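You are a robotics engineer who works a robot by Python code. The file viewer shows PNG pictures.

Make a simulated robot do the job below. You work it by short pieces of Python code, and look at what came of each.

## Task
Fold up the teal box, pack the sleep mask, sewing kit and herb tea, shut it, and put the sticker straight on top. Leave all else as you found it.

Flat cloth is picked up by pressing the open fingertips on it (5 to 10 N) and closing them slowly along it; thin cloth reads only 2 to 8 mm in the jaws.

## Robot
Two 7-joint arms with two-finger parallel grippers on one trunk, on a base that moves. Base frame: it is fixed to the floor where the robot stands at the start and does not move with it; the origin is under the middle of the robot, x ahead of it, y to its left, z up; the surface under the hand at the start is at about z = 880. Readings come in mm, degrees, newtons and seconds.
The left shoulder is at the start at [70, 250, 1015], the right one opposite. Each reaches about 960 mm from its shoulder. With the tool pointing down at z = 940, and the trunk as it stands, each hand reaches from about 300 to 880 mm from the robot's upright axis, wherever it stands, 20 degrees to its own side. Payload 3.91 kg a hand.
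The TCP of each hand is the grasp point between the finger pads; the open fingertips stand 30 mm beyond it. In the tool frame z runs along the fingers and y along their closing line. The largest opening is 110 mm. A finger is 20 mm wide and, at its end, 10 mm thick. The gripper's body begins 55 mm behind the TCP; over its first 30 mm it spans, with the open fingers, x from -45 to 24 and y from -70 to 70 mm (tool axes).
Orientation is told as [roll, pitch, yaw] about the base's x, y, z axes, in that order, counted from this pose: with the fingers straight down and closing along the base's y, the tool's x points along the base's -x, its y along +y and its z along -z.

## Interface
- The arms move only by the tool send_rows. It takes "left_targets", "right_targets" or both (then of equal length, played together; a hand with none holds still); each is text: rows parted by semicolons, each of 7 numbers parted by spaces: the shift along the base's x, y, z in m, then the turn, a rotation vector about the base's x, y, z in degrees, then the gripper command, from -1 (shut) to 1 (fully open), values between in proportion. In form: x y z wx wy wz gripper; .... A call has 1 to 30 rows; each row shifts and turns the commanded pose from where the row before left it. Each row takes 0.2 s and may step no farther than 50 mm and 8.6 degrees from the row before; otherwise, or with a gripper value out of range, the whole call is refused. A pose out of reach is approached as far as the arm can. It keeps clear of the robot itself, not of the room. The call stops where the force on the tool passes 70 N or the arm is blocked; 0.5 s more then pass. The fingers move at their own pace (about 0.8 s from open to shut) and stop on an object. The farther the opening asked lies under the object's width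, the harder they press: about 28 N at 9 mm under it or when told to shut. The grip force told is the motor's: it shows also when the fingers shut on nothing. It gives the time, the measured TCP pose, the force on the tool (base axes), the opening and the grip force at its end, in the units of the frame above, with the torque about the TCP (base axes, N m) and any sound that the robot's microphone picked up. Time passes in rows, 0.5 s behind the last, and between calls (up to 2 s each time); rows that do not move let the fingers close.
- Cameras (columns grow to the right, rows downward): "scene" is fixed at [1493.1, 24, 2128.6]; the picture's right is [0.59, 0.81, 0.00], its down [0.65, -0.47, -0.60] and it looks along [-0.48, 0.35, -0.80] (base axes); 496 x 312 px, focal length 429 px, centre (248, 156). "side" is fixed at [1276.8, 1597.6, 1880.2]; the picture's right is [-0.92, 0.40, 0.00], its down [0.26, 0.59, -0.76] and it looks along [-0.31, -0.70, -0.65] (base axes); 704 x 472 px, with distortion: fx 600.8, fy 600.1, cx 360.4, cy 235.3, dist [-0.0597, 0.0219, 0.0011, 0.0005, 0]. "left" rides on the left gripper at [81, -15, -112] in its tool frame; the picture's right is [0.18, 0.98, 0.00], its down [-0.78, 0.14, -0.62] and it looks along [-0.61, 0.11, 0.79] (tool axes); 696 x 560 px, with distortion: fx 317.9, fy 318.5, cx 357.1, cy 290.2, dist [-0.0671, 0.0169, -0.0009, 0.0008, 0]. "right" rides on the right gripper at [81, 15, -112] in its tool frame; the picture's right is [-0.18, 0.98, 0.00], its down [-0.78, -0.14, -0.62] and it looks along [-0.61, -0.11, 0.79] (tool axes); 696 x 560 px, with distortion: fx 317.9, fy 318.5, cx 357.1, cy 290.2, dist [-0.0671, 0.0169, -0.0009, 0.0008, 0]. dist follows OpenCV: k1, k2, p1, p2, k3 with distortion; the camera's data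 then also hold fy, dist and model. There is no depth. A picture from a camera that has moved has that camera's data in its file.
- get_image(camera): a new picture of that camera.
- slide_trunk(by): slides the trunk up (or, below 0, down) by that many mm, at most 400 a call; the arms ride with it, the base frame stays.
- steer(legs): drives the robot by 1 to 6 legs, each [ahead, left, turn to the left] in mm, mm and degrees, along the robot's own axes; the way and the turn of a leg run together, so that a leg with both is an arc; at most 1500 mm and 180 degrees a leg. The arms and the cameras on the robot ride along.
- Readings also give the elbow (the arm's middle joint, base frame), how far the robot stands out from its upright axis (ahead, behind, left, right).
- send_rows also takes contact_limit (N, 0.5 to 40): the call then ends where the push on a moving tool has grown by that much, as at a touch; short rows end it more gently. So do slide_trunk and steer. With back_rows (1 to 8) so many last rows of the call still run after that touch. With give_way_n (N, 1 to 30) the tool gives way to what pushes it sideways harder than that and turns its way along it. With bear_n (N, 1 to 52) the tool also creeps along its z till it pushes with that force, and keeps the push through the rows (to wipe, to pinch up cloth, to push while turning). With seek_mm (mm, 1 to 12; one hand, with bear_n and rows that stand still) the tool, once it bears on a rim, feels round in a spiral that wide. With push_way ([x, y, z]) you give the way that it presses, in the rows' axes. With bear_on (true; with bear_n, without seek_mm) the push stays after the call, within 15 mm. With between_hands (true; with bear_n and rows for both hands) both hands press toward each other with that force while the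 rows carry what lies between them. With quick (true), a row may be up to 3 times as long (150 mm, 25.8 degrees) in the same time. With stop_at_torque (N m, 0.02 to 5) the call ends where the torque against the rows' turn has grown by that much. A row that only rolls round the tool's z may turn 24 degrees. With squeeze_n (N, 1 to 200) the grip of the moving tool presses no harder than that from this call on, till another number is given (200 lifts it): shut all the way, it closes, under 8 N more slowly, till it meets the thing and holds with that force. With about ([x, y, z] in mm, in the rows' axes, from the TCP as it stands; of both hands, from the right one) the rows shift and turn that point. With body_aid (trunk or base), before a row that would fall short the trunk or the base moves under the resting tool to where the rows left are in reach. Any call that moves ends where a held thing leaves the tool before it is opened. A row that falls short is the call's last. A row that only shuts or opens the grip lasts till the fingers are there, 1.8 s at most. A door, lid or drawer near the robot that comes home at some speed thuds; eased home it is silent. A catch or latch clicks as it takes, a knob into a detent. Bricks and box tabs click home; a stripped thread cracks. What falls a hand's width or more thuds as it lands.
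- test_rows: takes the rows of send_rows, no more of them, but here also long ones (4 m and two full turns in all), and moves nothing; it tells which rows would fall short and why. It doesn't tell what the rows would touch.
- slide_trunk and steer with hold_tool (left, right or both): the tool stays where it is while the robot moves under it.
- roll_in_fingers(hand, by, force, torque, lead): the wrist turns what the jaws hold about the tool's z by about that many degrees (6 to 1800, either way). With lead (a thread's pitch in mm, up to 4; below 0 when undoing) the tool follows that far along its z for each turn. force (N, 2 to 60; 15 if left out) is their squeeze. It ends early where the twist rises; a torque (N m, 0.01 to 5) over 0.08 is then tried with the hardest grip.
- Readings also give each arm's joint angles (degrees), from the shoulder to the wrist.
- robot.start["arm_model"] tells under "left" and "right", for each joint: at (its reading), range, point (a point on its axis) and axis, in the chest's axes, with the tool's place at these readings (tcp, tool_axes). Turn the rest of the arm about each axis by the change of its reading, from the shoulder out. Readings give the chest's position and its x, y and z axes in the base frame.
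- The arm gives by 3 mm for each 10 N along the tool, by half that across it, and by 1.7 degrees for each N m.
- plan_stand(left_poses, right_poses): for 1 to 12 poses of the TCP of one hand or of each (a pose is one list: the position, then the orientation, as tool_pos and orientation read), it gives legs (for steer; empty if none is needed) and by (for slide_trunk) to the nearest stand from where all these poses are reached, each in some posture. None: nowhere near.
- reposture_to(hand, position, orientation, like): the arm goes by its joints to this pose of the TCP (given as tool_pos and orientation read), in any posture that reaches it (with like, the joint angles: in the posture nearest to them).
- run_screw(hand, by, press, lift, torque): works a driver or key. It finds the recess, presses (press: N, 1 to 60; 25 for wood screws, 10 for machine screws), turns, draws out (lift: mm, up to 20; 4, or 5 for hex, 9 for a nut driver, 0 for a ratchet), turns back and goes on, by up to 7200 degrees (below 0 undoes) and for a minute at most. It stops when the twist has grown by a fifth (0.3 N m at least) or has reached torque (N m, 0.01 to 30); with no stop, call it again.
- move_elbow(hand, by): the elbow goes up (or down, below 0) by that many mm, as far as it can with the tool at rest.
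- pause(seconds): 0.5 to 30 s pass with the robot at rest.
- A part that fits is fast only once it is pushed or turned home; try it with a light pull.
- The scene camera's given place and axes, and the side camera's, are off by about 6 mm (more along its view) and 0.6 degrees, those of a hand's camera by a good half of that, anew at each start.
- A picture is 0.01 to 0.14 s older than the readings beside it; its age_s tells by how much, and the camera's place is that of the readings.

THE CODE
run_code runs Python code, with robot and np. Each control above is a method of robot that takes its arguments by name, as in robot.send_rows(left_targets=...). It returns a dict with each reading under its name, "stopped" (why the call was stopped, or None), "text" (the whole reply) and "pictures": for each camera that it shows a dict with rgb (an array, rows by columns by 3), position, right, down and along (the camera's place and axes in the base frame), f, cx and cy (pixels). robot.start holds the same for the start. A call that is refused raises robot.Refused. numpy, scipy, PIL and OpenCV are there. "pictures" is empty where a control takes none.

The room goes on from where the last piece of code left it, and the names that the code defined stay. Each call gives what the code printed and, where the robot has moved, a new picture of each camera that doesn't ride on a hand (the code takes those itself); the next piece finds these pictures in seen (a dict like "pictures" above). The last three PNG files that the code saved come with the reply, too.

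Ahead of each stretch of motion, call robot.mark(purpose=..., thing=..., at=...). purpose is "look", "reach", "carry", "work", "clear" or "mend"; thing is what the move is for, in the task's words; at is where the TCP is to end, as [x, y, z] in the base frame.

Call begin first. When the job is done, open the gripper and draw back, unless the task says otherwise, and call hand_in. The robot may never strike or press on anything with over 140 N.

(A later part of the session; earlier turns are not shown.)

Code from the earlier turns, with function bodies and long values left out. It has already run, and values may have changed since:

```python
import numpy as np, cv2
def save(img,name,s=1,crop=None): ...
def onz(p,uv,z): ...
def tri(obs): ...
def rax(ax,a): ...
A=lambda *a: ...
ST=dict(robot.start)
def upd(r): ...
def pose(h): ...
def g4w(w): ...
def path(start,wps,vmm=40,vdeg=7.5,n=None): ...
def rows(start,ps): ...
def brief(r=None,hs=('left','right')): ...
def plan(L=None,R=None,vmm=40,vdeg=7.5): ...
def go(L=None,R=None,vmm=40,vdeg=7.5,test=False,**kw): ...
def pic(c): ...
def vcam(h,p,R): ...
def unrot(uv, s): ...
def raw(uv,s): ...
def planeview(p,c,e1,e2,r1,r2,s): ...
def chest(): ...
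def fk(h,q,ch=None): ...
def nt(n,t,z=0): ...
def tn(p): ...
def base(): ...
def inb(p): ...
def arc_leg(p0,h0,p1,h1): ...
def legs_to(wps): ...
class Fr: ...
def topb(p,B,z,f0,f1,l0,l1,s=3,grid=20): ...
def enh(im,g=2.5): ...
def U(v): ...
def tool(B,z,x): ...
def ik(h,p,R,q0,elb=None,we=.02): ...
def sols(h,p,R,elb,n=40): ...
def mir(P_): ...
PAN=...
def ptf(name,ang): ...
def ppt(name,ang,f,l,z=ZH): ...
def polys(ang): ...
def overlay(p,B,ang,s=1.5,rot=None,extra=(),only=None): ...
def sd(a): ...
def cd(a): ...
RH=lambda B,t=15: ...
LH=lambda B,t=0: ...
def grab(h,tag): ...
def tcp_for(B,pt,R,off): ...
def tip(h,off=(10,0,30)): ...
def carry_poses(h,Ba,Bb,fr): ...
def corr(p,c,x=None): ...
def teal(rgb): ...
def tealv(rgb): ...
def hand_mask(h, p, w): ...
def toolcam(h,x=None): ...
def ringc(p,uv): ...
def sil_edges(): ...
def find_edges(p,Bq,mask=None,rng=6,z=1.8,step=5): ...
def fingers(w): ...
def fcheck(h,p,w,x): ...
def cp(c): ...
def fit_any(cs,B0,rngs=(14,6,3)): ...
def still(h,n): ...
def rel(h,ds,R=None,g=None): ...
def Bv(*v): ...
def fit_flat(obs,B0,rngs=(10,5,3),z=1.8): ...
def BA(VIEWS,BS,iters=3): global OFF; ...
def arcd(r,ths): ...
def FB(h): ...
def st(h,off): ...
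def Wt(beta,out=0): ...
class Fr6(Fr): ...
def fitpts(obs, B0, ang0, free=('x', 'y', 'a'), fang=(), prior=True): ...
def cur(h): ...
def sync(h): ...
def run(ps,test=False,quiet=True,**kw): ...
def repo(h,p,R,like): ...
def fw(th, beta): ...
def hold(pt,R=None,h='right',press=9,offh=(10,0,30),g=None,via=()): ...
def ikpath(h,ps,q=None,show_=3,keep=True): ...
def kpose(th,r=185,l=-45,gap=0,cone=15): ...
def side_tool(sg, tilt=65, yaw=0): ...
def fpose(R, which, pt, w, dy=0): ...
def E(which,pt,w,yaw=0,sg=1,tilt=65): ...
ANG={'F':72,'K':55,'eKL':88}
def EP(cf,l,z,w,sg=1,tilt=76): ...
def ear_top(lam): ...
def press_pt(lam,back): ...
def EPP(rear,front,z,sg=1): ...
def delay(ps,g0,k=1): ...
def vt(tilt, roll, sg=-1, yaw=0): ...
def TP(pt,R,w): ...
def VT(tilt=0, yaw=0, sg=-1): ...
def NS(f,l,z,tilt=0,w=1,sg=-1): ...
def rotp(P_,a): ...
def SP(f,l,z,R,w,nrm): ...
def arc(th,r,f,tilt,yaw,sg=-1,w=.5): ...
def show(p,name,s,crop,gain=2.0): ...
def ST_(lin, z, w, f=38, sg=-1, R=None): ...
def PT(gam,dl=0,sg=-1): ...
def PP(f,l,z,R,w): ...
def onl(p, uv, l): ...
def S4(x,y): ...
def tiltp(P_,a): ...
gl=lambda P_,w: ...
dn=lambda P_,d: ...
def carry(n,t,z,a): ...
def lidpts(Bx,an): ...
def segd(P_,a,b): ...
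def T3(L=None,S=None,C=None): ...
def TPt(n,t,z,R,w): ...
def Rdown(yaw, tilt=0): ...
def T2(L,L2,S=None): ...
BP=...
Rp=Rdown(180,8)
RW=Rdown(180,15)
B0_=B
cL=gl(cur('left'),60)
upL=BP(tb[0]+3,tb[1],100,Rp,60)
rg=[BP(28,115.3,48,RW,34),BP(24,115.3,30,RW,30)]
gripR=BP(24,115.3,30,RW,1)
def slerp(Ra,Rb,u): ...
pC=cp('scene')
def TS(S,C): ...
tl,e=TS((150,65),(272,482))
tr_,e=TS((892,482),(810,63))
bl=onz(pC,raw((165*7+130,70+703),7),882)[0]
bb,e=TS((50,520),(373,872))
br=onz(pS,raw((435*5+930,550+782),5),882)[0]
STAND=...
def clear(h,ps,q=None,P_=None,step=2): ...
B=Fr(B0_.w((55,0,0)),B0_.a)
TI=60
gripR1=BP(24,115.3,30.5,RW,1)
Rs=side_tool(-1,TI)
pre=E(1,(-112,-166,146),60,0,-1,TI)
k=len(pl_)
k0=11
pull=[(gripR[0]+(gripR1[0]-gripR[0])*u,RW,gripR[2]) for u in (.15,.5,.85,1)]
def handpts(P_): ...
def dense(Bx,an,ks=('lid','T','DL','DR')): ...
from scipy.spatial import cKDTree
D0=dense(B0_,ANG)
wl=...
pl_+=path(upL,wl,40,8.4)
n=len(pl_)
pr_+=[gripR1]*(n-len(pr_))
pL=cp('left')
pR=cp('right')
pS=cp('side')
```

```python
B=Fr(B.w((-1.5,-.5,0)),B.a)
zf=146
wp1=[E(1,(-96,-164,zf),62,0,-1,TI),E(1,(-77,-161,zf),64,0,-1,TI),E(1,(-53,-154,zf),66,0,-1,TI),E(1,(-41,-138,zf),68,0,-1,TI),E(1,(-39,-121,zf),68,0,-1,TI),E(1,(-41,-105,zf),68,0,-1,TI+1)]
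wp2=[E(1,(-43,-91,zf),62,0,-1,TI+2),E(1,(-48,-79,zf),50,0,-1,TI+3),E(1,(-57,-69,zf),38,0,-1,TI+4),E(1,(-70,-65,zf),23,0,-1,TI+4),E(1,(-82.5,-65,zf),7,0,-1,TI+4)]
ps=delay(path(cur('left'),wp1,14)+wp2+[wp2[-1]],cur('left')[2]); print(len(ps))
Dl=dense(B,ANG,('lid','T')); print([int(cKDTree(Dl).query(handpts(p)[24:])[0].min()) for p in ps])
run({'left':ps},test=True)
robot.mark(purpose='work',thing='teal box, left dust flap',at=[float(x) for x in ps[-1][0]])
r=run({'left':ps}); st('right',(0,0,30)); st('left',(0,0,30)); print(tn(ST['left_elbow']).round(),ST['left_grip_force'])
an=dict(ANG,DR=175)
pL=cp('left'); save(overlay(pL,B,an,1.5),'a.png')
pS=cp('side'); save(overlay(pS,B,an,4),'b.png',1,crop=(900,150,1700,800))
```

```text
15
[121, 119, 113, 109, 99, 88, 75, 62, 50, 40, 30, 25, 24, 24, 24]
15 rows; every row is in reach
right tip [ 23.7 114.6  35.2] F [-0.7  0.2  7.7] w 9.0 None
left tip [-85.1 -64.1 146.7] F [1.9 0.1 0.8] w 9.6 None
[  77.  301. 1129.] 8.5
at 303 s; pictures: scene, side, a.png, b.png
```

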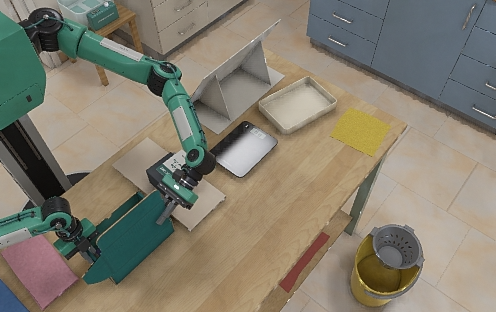

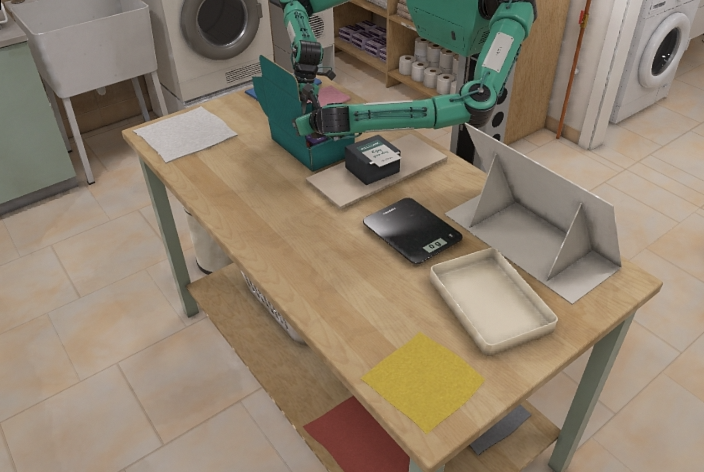

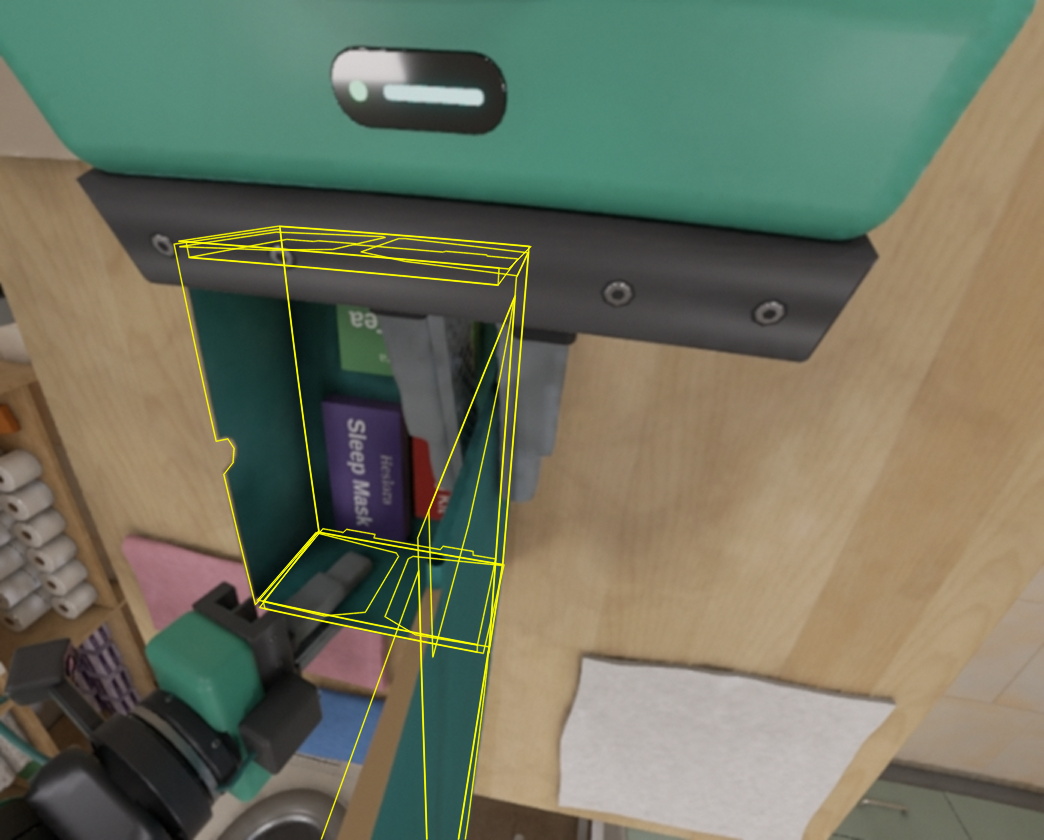

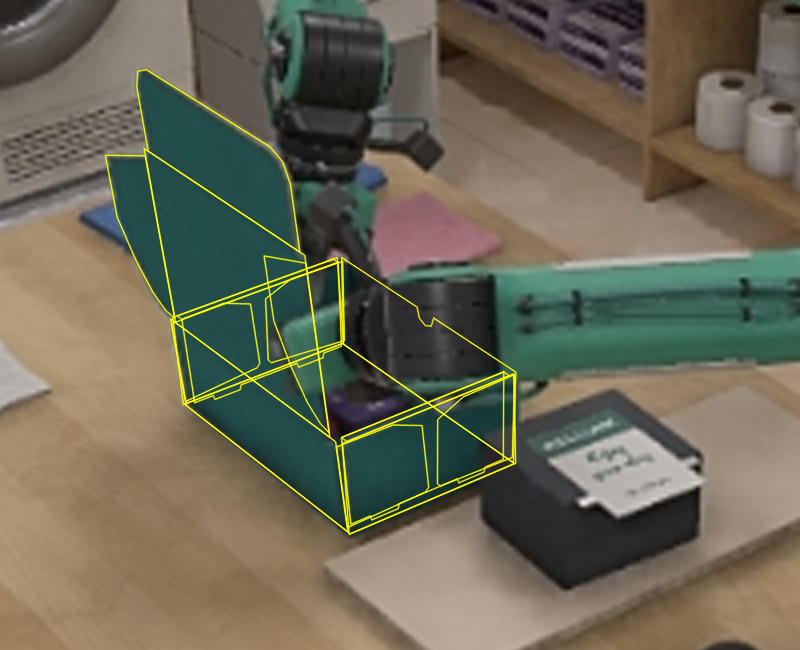

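```python
def TK(C,dr,r,w,l0=-65):
    u=A(cd(dr),0,sd(dr)); R=tool(B,-u,(0,1,0)); return (B.w(A(C[0],l0,C[1])+r*u)-R@A(0,0,30),R,g4w(w))
C0=(-89.5,230.3)
tk0=TK(C0,92.5,22,40)
def TQ(f,l,z,R,w): return (B.w((f,l,z))-R@A(0,0,30),R,g4w(w))
R64=side_tool(-1,64)
wp=[E(1,(-77,-84,150),21,0,-1,64),E(1,(-75,-122,160),25,0,-1,61),TQ(-88,-148,195,slerp(R64,tk0[1],.25),32),TQ(-90,-135,248,slerp(R64,tk0[1],.6),40),TQ(-90.5,-100,256,slerp(R64,tk0[1],.85),40),tk0]
ps=delay(path(cur('left'),wp,28,8.3),cur('left')[2]); print(len(ps))
bend=[TK((-86,230),d,22,0) for d in np.arange(85,-12,-8)]
Dl=dense(B,dict(ANG,DR=88)); print([int(cKDTree(Dl).query(handpts(p))[0].min()) for p in ps])
run({'left':ps+bend},test=True); q=ikpath('left',ps+bend,show_=4); _=clear('left',ps,step=4)
```

```text
11
[2, 5, 20, 31, 26, 29, 24, 18, 18, 18, 18]
24 rows; every row is in reach
0 [ 66.  30. -64.  62. 126. -67. 104.] e 0.0 elb [ 252. -438.  252.] wr [ -87. -288.  251.] tcp [ -88. -118.  165.]
4 [ 82.  32. -75.  65. 113. -78. 119.] e 0.0 elb [ 233. -449.  347.] wr [ -93. -279.  390.] tcp [ -89. -161.  241.]
8 [ 96.  16. -88.  57.  99. -94. 132.] e 0.0 elb [ 191. -341.  431.] wr [ -99. -114.  473.] tcp [-92. -92. 285.]
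12 [ 98.  18. -92.  73.  87. -85. 145.] e 0.0 elb [ 197. -356.  445.] wr [-31. -65. 466.] tcp [-74. -65. 281.]
16 [ 98.  26. -98. 100.  51. -74. 171.] e 0.0 elb [ 215. -411.  434.] wr [ 85. -65. 401.] tcp [-49. -65. 267.]
20 [ 68.  28. -80. 109.  -4. -80. 172.] e 0.0 elb [ 242. -423.  256.] wr [150. -65. 284.] tcp [-35. -65. 242.]
23 [ 43.  23. -63. 103. -48. -64. 172.] e 0.0 elb [ 316. -391.  120.] wr [152. -65. 184.] tcp [-35. -65. 220.]
(0, 122, 106, 306, [73, 311, 1132])
(4, 145, 133, 340, [91, 322, 1227])
(8, 243, 243, 467, [133, 214, 1311])
(10, 276, 276, 492, [140, 173, 1319])
at 303 s; pictures: scene, side
```

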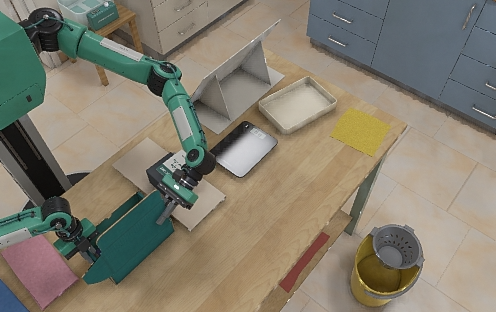

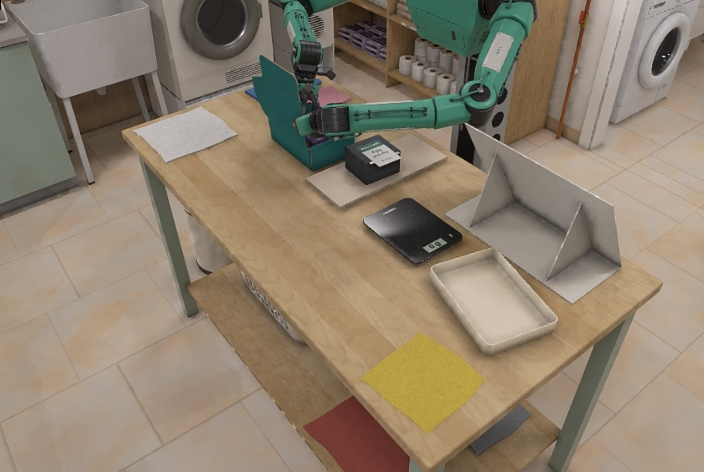

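```python
SG=35
def RT(dr,sg_=None):
    sg_=SG if sg_ is None else sg_; u=A(cd(dr),0,sd(dr)); return tool(B,-u*cd(sg_)+A(0,sd(sg_),0),u*sd(sg_)+A(0,cd(sg_),0))
def TK(C,dr,r,w,l0=-30):
    u=A(cd(dr),0,sd(dr)); R=RT(dr); return (B.w(A(C[0],l0,C[1])+r*u)-R@A(0,0,30),R,g4w(w))
tk0=TK(C0,92.5,26,40)
wp=[E(1,(-77,-84,150),21,0,-1,64),E(1,(-75,-122,160),25,0,-1,62),TQ(-88,-148,195,slerp(R64,tk0[1],.3),32),TQ(-90,-130,252,slerp(R64,tk0[1],.65),40),TQ(-90.5,-85,260,slerp(R64,tk0[1],.9),40),tk0]
ps=delay(path(cur('left'),wp,28,8.3),cur('left')[2]); print(len(ps))
bend=[TK((-86,230),d,26,0) for d in np.arange(85,-13,-12)]
def Cw(om,Hf=-77): return (Hf+149*cd(om),82+149*sd(om))
low=[TK(Cw(om),-10+(88-om)*.05,26,0) for om in (75,60,45,30)]
Dl=dense(B,dict(ANG,DR=88)); print([int(cKDTree(Dl).query(handpts(p))[0].min()) for p in ps])
run({'left':ps+bend+low},test=True); q=ikpath('left',ps+bend+low,show_=3); _=clear('left',ps+bend+low,step=4)
```

```text
11
[2, 4, 21, 31, 26, 28, 17, 17, 18, 17, 17]
24 rows; every row is in reach
0 [ 66.  30. -64.  62. 126. -67. 103.] e 0.0 elb [ 252. -437.  252.] wr [ -87. -288.  250.] tcp [ -88. -118.  165.]
3 [ 74.  35. -67.  63. 123. -74. 110.] e 0.0 elb [ 252. -465.  300.] wr [ -90. -325.  328.] tcp [ -88. -171.  217.]
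6 [ 84.  30. -73.  64. 115. -79. 122.] e 0.0 elb [ 223. -433.  359.] wr [ -96. -255.  420.] tcp [ -91. -129.  278.]
9 [ 88.  20. -77.  60. 111. -79. 129.] e 0.0 elb [ 197. -372.  379.] wr [ -98. -156.  436.] tcp [-92. -47. 281.]
12 [ 87.  29. -79.  81.  97. -62. 134.] e 0.0 elb [ 220. -428.  371.] wr [ -26. -156.  427.] tcp [-71. -47. 278.]
15 [ 77.  37. -78. 103.  50. -42. 149.] e 0.0 elb [ 257. -479.  319.] wr [  79. -156.  354.] tcp [-46. -47. 260.]
18 [ 49.  34. -61. 106.  -7. -28. 154.] e 0.0 elb [ 317. -464.  173.] wr [ 120. -156.  234.] tcp [-35. -47. 231.]
21 [ 29.  32. -50. 116. -26. -24. 151.] e 0.0 elb [ 403. -454.   91.] wr [ 201. -156.  180.] tcp [ 48. -47. 203.]
23 [ 16.  31. -47. 119. -35. -22. 152.] e 0.0 elb [ 472. -449.   57.] wr [ 257. -156.  131.] tcp [102. -47. 150.]
(0, 122, 106, 305, [73, 310, 1132])
(4, 136, 112, 313, [81, 332, 1202])
(8, 176, 176, 426, [120, 266, 1255])
(12, 161, 161, 415, [104, 301, 1251])
(16, 133, 130, 353, [53, 356, 1157])
(20, 149, 149, 349, [-52, 321, 985])
(23, 210, 203, 354, [-147, 322, 937])
at 303 s; pictures: scene, side
```

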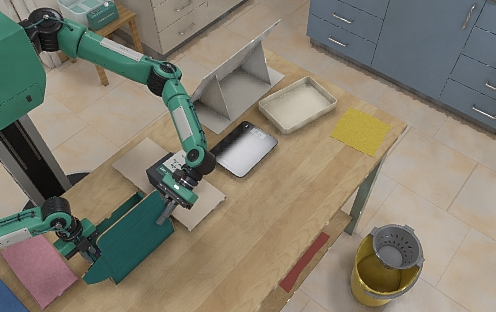

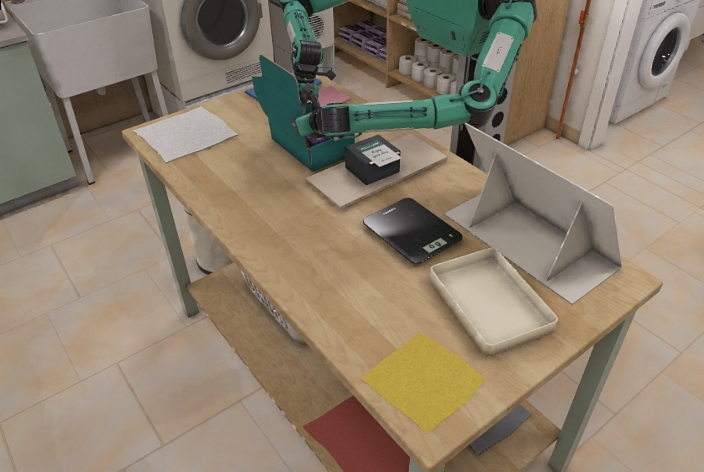

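```python
robot.mark(purpose='reach',thing='teal box, tuck flap',at=[float(x) for x in tk0[0]])
r=run({'left':ps}); st('right',(0,0,30)); st('left',(0,0,30)); print(tn(ST['left_elbow']).round(),ST['left_joint angles'])
an=dict(ANG,DR=88)
pL=cp('left'); save(overlay(pL,B,an,1.5),'a.png')
pS=cp('side'); save(overlay(pS,B,an,5),'b.png',1,crop=(1150,200,2050,950))
pC=cp('scene'); save(overlay(pC,B,an,5),'c.png',1,crop=(300,750,1100,1500))
```

```text
right tip [ 23.3 114.6  34.1] F [-2.3 -1.2  8.4] w 9.0 None
left tip [-90.6 -31.4 254.2] F [-0.2  0.6 -0.5] w 39.5 None
[ 127.  249. 1263.] [88.9, 20.8, -78.5, 61.7, 111.5, -77.7, 130.4]
at 305 s; pictures: scene, side, a.png, b.png, c.png
```

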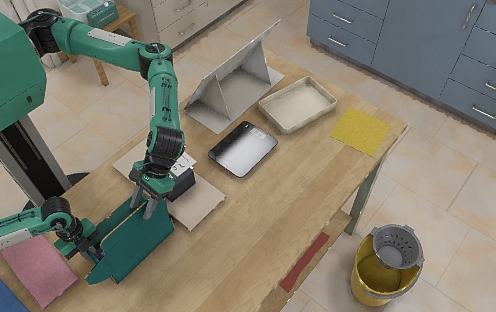

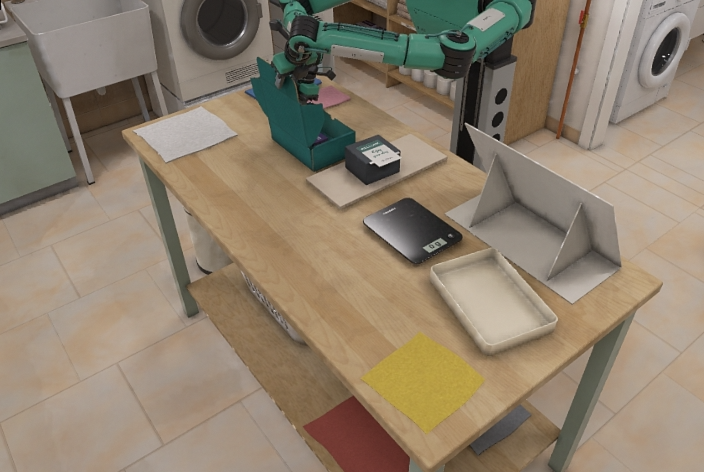

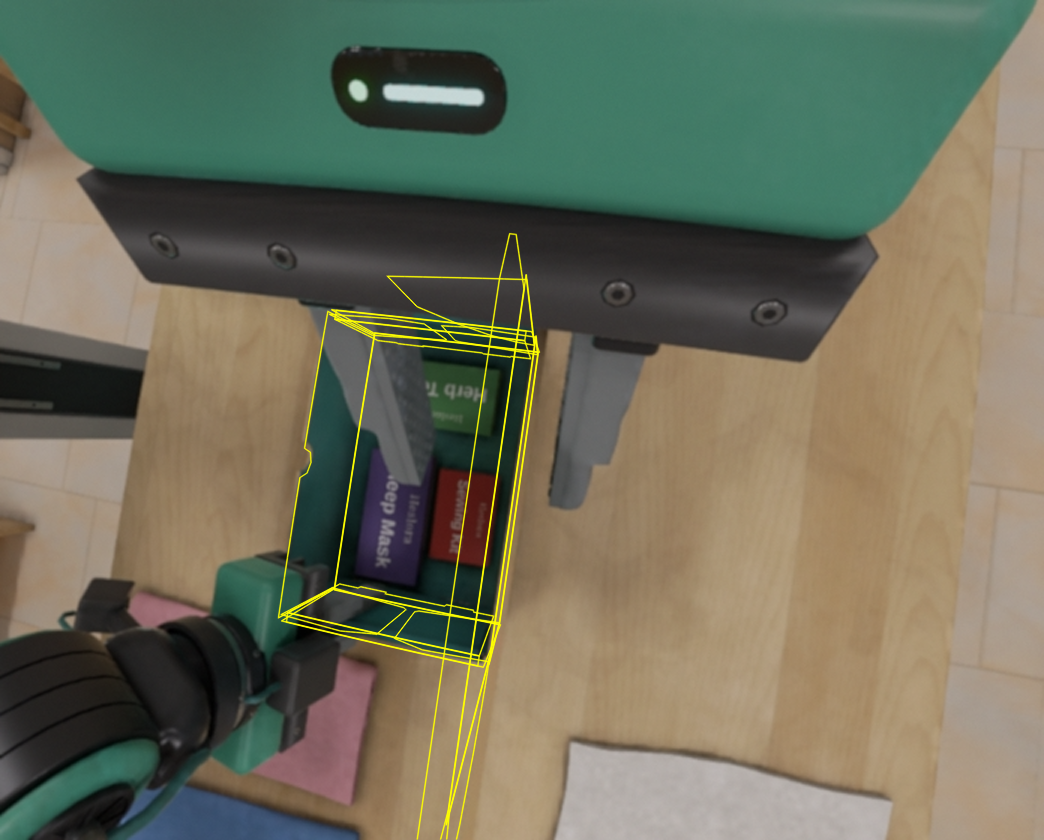

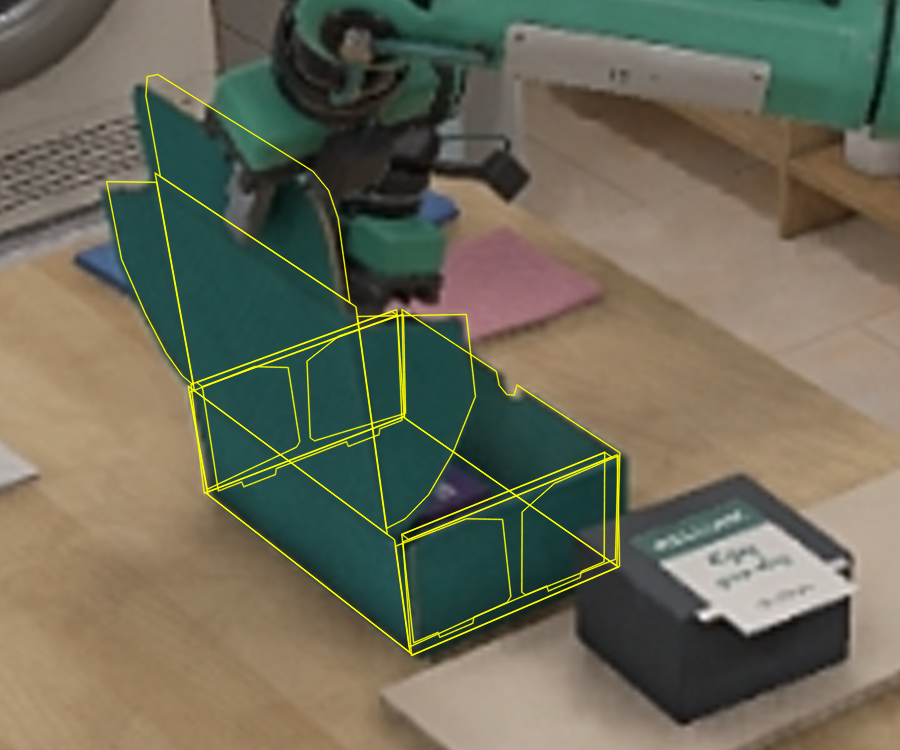

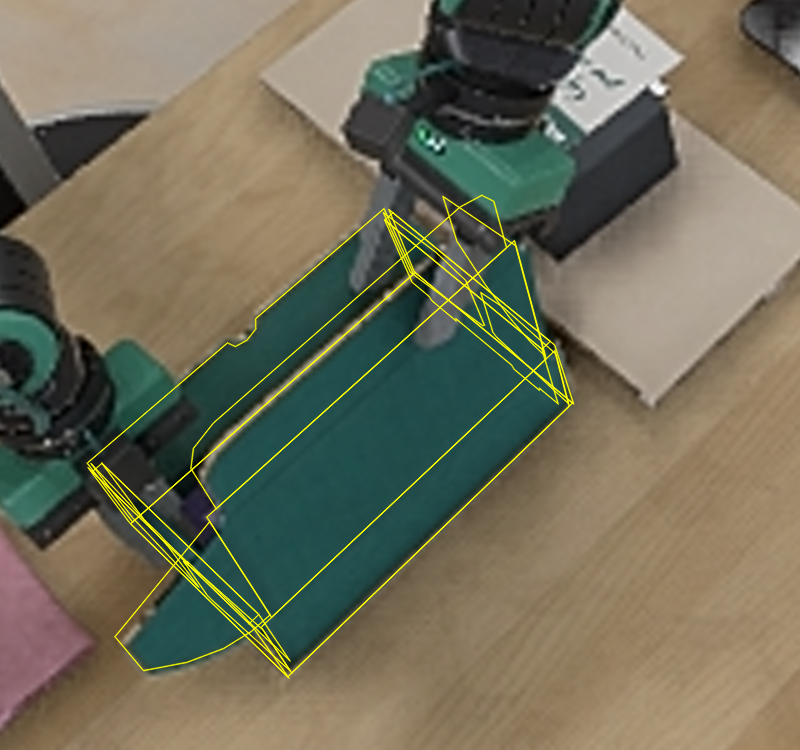

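```python
ps=[TK((-91,230),93,26,0.5)]*3+[TK((-89,230),90,26,0.5)]+path(TK((-89,230),90,26,0.5),[TK((-87+ (90-d)*.01,230+1.2*sd(90-d)),d,26,0.5) for d in np.arange(82,-13,-4)]+[TK((-86,231),-12,26,.5)],30,7.8)
print(len(ps)); run({'left':ps},test=True)
robot.mark(purpose='work',thing='teal box, tuck flap',at=[float(x) for x in ps[-1][0]])
r=run({'left':ps}); st('right',(0,0,30)); st('left',(0,0,30)); print(tn(ST['left_elbow']).round(),ST['left_joint angles'],B.R.T@np.array(ST['left_moment']),ST['left_grip_force'])
an=dict(ANG,DR=88,T=99)
pL=cp('left'); save(overlay(pL,B,an,1.5),'a.png')
pS=cp('side'); save(overlay(pS,B,an,5),'b.png',1,crop=(1150,200,2050,950))
```

```text
18
18 rows; every row is in reach
right tip [ 23.2 114.6  34.4] F [-2.3 -2.5  8.5] w 9.0 None
left tip [-60.3 -28.4 225.4] F [1.4 1.4 0.1] w 2.2 None
[-37. 293. 978.] [35.0, 26.8, -46.2, 102.8, -18.9, -14.6, 143.1] [-0.09177687 -0.16271756 -0.15      ] 27.5
at 309 s; pictures: scene, side, a.png, b.png
```

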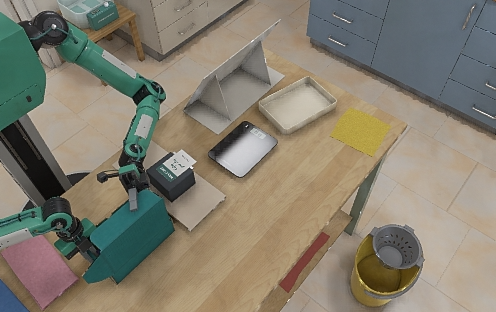

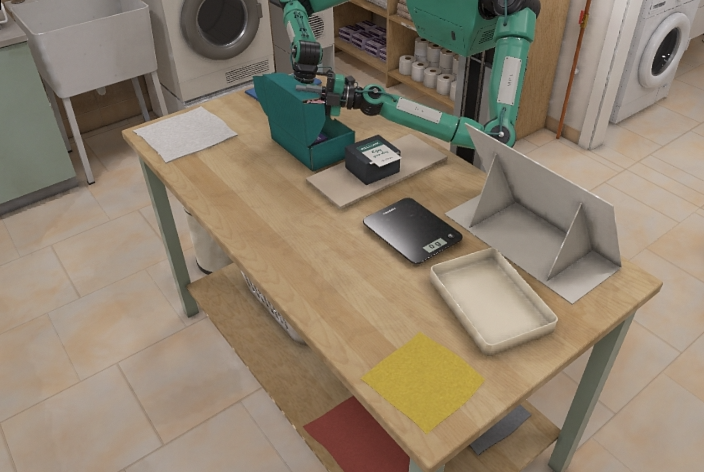

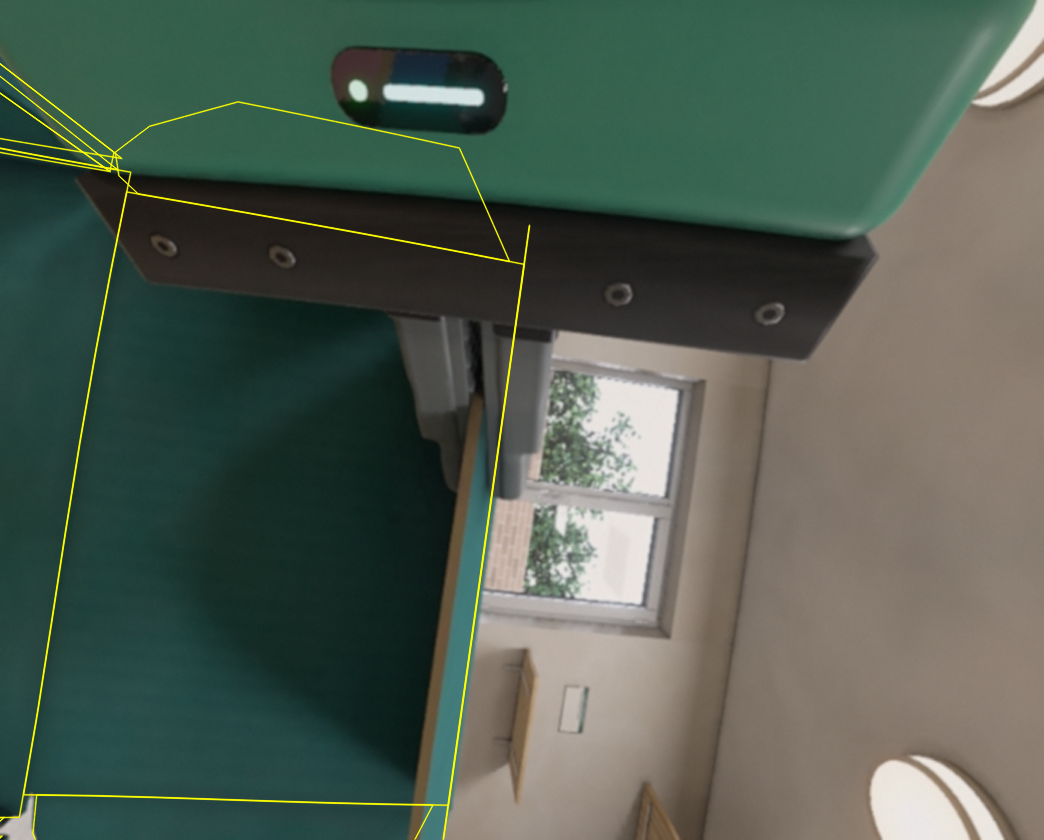

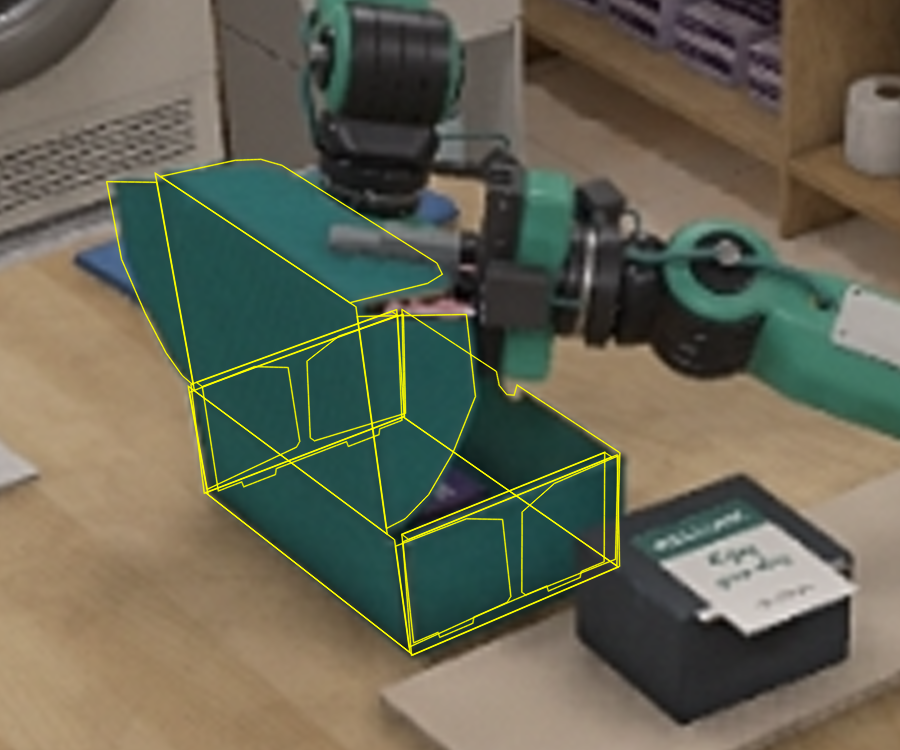

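```python
def SQ(f,l,z,R,w,nrm):
    Rb=B.R.T@R; cs=[A(a*10,b*(10+w/2),30) for a in(1,-1) for b in(1,-1)]
    d=np.array([(Rb@c)@np.array(nrm,float) for c in cs]); wt=np.exp((d-d.max())/.7); c=(wt[:,None]*np.array(cs)).sum(0)/wt.sum()
    o=Rb@c; ctr=Rb@A(0,0,30)
    return (B.w((f-o[0],l-o[1],z-ctr[2])),R,g4w(w))
RS=side_tool(1,60)
cR=(pose('right')[0],cur('right')[1],g4w(30))
wa=[BP(40,115.5,96,RW,30),TQ(25,165,135,slerp(RW,RS,.25),15),TQ(-35,205,150,slerp(RW,RS,.6),.5),TQ(-100,205,148,slerp(RW,RS,.92),.5),TQ(-112,188,146,RS,.5),TQ(-108,168,146,RS,.5)]
def FL(de,r=55): return SQ(-83.5+r*sd(de)-1.2*cd(de),107+r*cd(de)+1.2*sd(de),146,RS,.5,A(cd(de),-sd(de),0))
wb=[FL(0),FL(20),FL(40),FL(60),FL(80),FL(96)]
pa=[cR,cR]+path(cR,wa,38,8.3); pb=path(pa[-1],wb,15); pr_=pa+pb; print(len(pa),len(pb))
Dl=dense(B,dict(ANG,DR=88,T=99)); print([int(cKDTree(Dl).query(handpts(p))[0].min()) for p in pa])
run({'right':pr_},test=True); q=ikpath('right',pr_,show_=5)
```

```text
18 8
[83, 83, 56, 42, 40, 29, 36, 49, 44, 38, 48, 46, 36, 25, 23, 27, 19, 8]
26 rows; every row is in reach
0 [ 70.  32. -84.  98.  58. -82.  67.] e 0.0 elb [252. 443. 266.] wr [ 80. 115. 247.] tcp [ 31. 115.  63.]
5 [ 73.  38. -74.  99.  76. -88.  72.] e 0.0 elb [265. 478. 295.] wr [ 54. 176. 339.] tcp [ 33. 152. 151.]
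10 [ 70.  39. -63.  77.  99. -88.  79.] e 0.0 elb [274. 485. 283.] wr [-44. 303. 338.] tcp [-25. 211. 173.]
15 [ 67.  32. -55.  52. 114. -85.  92.] e 0.0 elb [257. 448. 260.] wr [-107.  382.  279.] tcp [-96. 229. 166.]
20 [ 60.  36. -53.  66. 117. -75. 106.] e 0.0 elb [284. 467. 230.] wr [-67. 350. 256.] tcp [-67. 185. 161.]
25 [ 57.  38. -55.  80. 115. -67. 114.] e 0.0 elb [301. 480. 216.] wr [-19. 298. 256.] tcp [-19. 133. 161.]
at 309 s; pictures: scene, side
```

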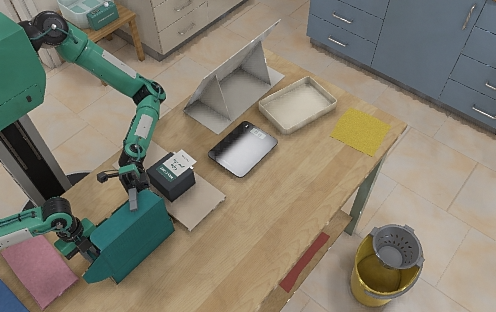

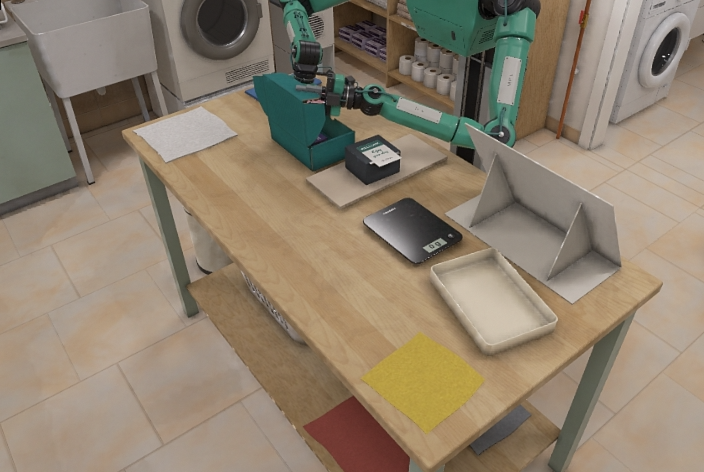

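```python
cl=cur('left'); cl=(cl[0]-A(0,0,1.5),cl[1],cl[2])
robot.mark(purpose='reach',thing='teal box, right dust flap',at=[float(x) for x in pa[-1][0]])
r=run({'left':[cl]*len(pa),'right':pa}); st('left',(0,0,30))
robot.mark(purpose='work',thing='teal box, right dust flap',at=[float(x) for x in pb[-1][0]])
pR0=cp('right')
r=run({'right':pb}); st('right',(0,0,30)); st('left',(0,0,30))
an=dict(ANG,DR=88,T=99,DL=96)
pR=cp('right'); save(np.concatenate([overlay(pR0,B,dict(an,DL=0),1.2),overlay(pR,B,an,1.2)],1),'a.png')
pS=cp('side'); save(overlay(pS,B,an,5),'b.png',1,crop=(1150,200,2050,950))
pL=cp('left'); save(overlay(pL,B,an,1.5),'c.png')
```

```text
left tip [-60.3 -29.8 225. ] F [ 0.1 -1.4  0.1] w 2.2 None
right tip [-21.  107.4 147.8] F [-0.5  1.7 -0.3] w 0.0 None
left tip [-61.4 -29.3 223.2] F [ 1.5 -2.3  0. ] w 2.2 None
at 315 s; pictures: scene, side, a.png, b.png, c.png
```

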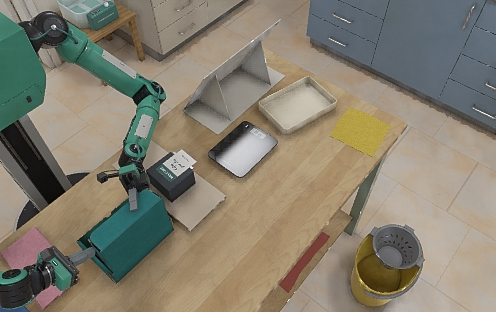

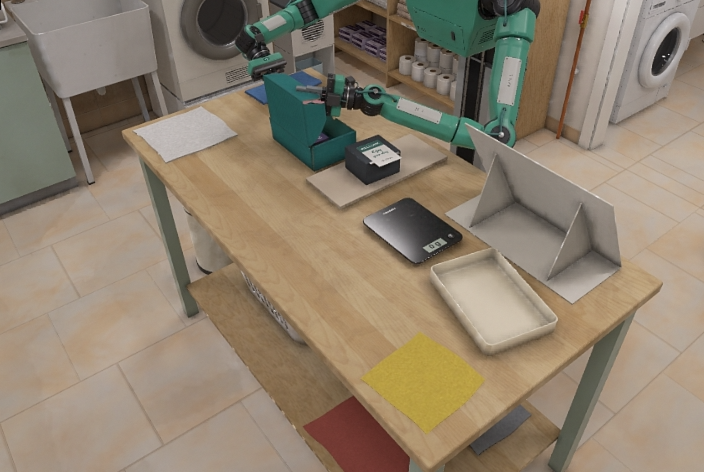

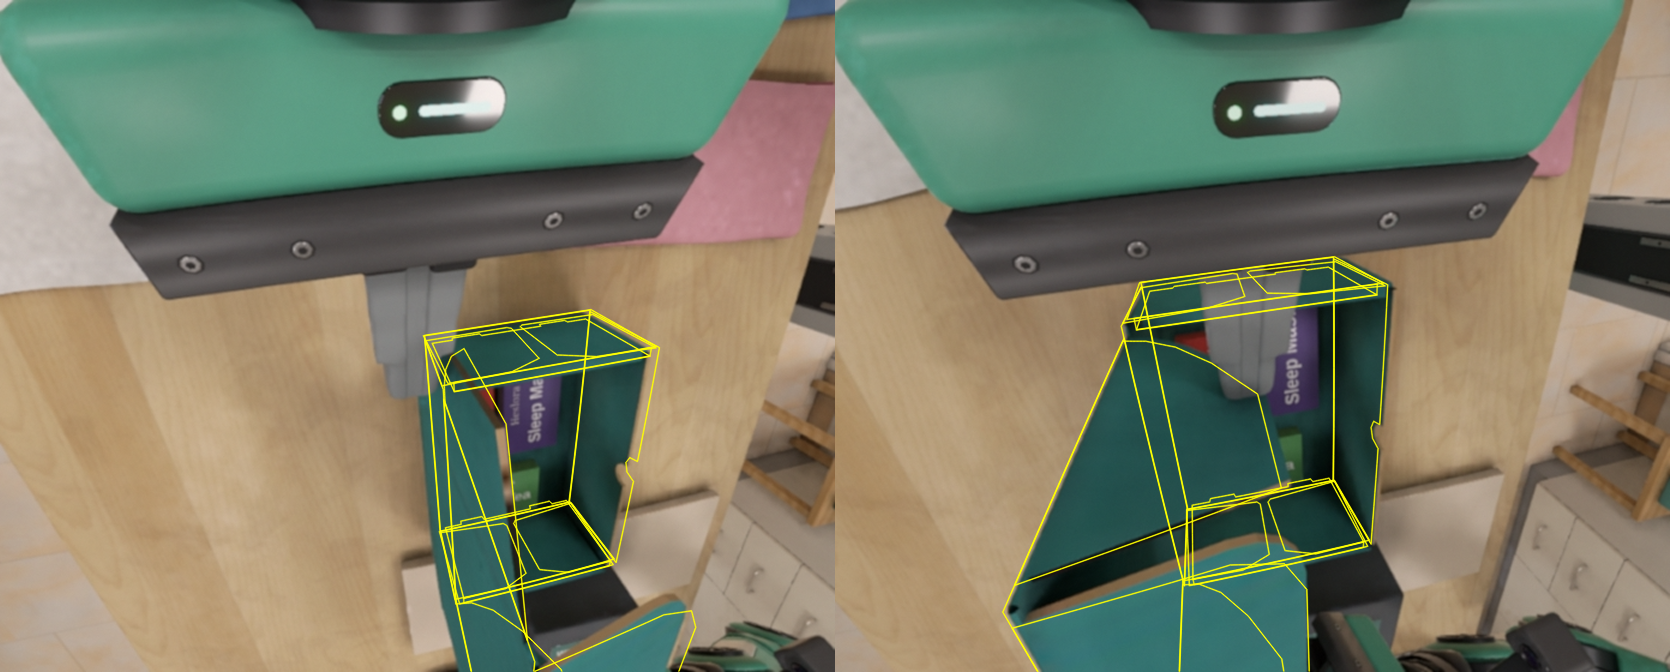

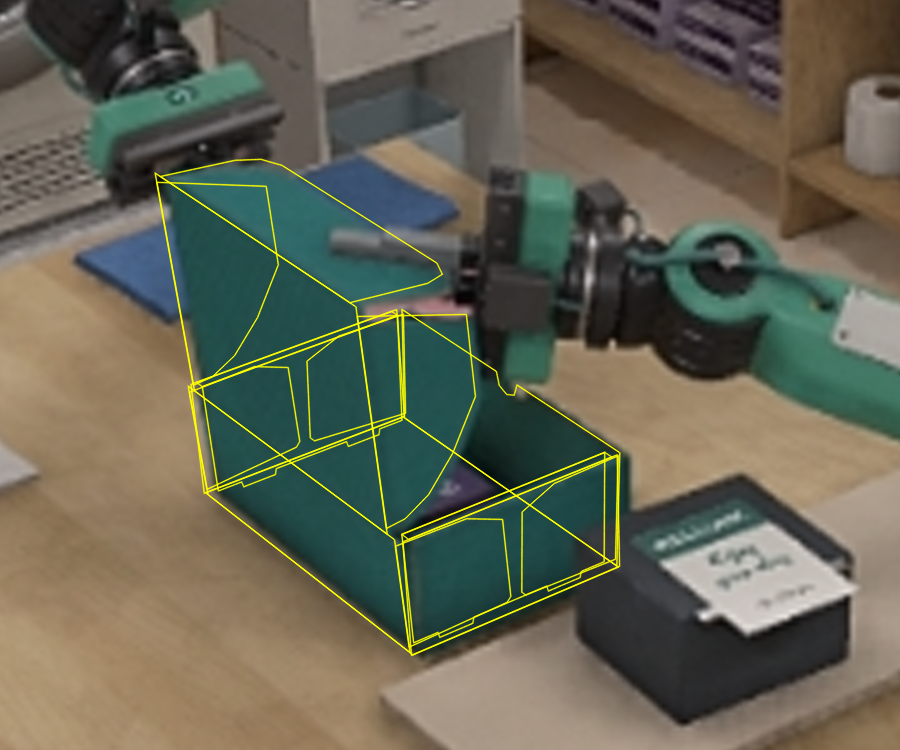

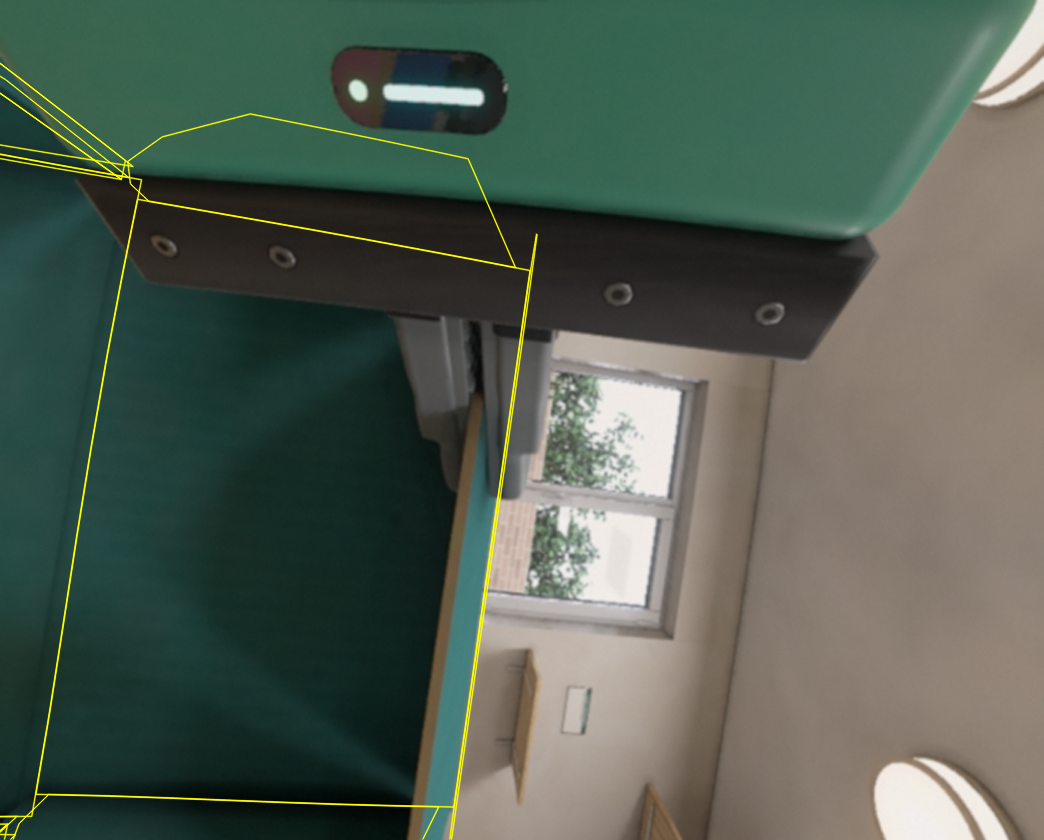

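```python
pC=cp('scene')
show(pS,'a.png',8,(250,60,370,180),1.6); show(pC,'b.png',9,(65,175,185,295),1.6); show(pR,'c.png',3.5,(120,190,500,560),1.6)
```

```text
at 315 s; pictures: a.png, b.png, c.png
```

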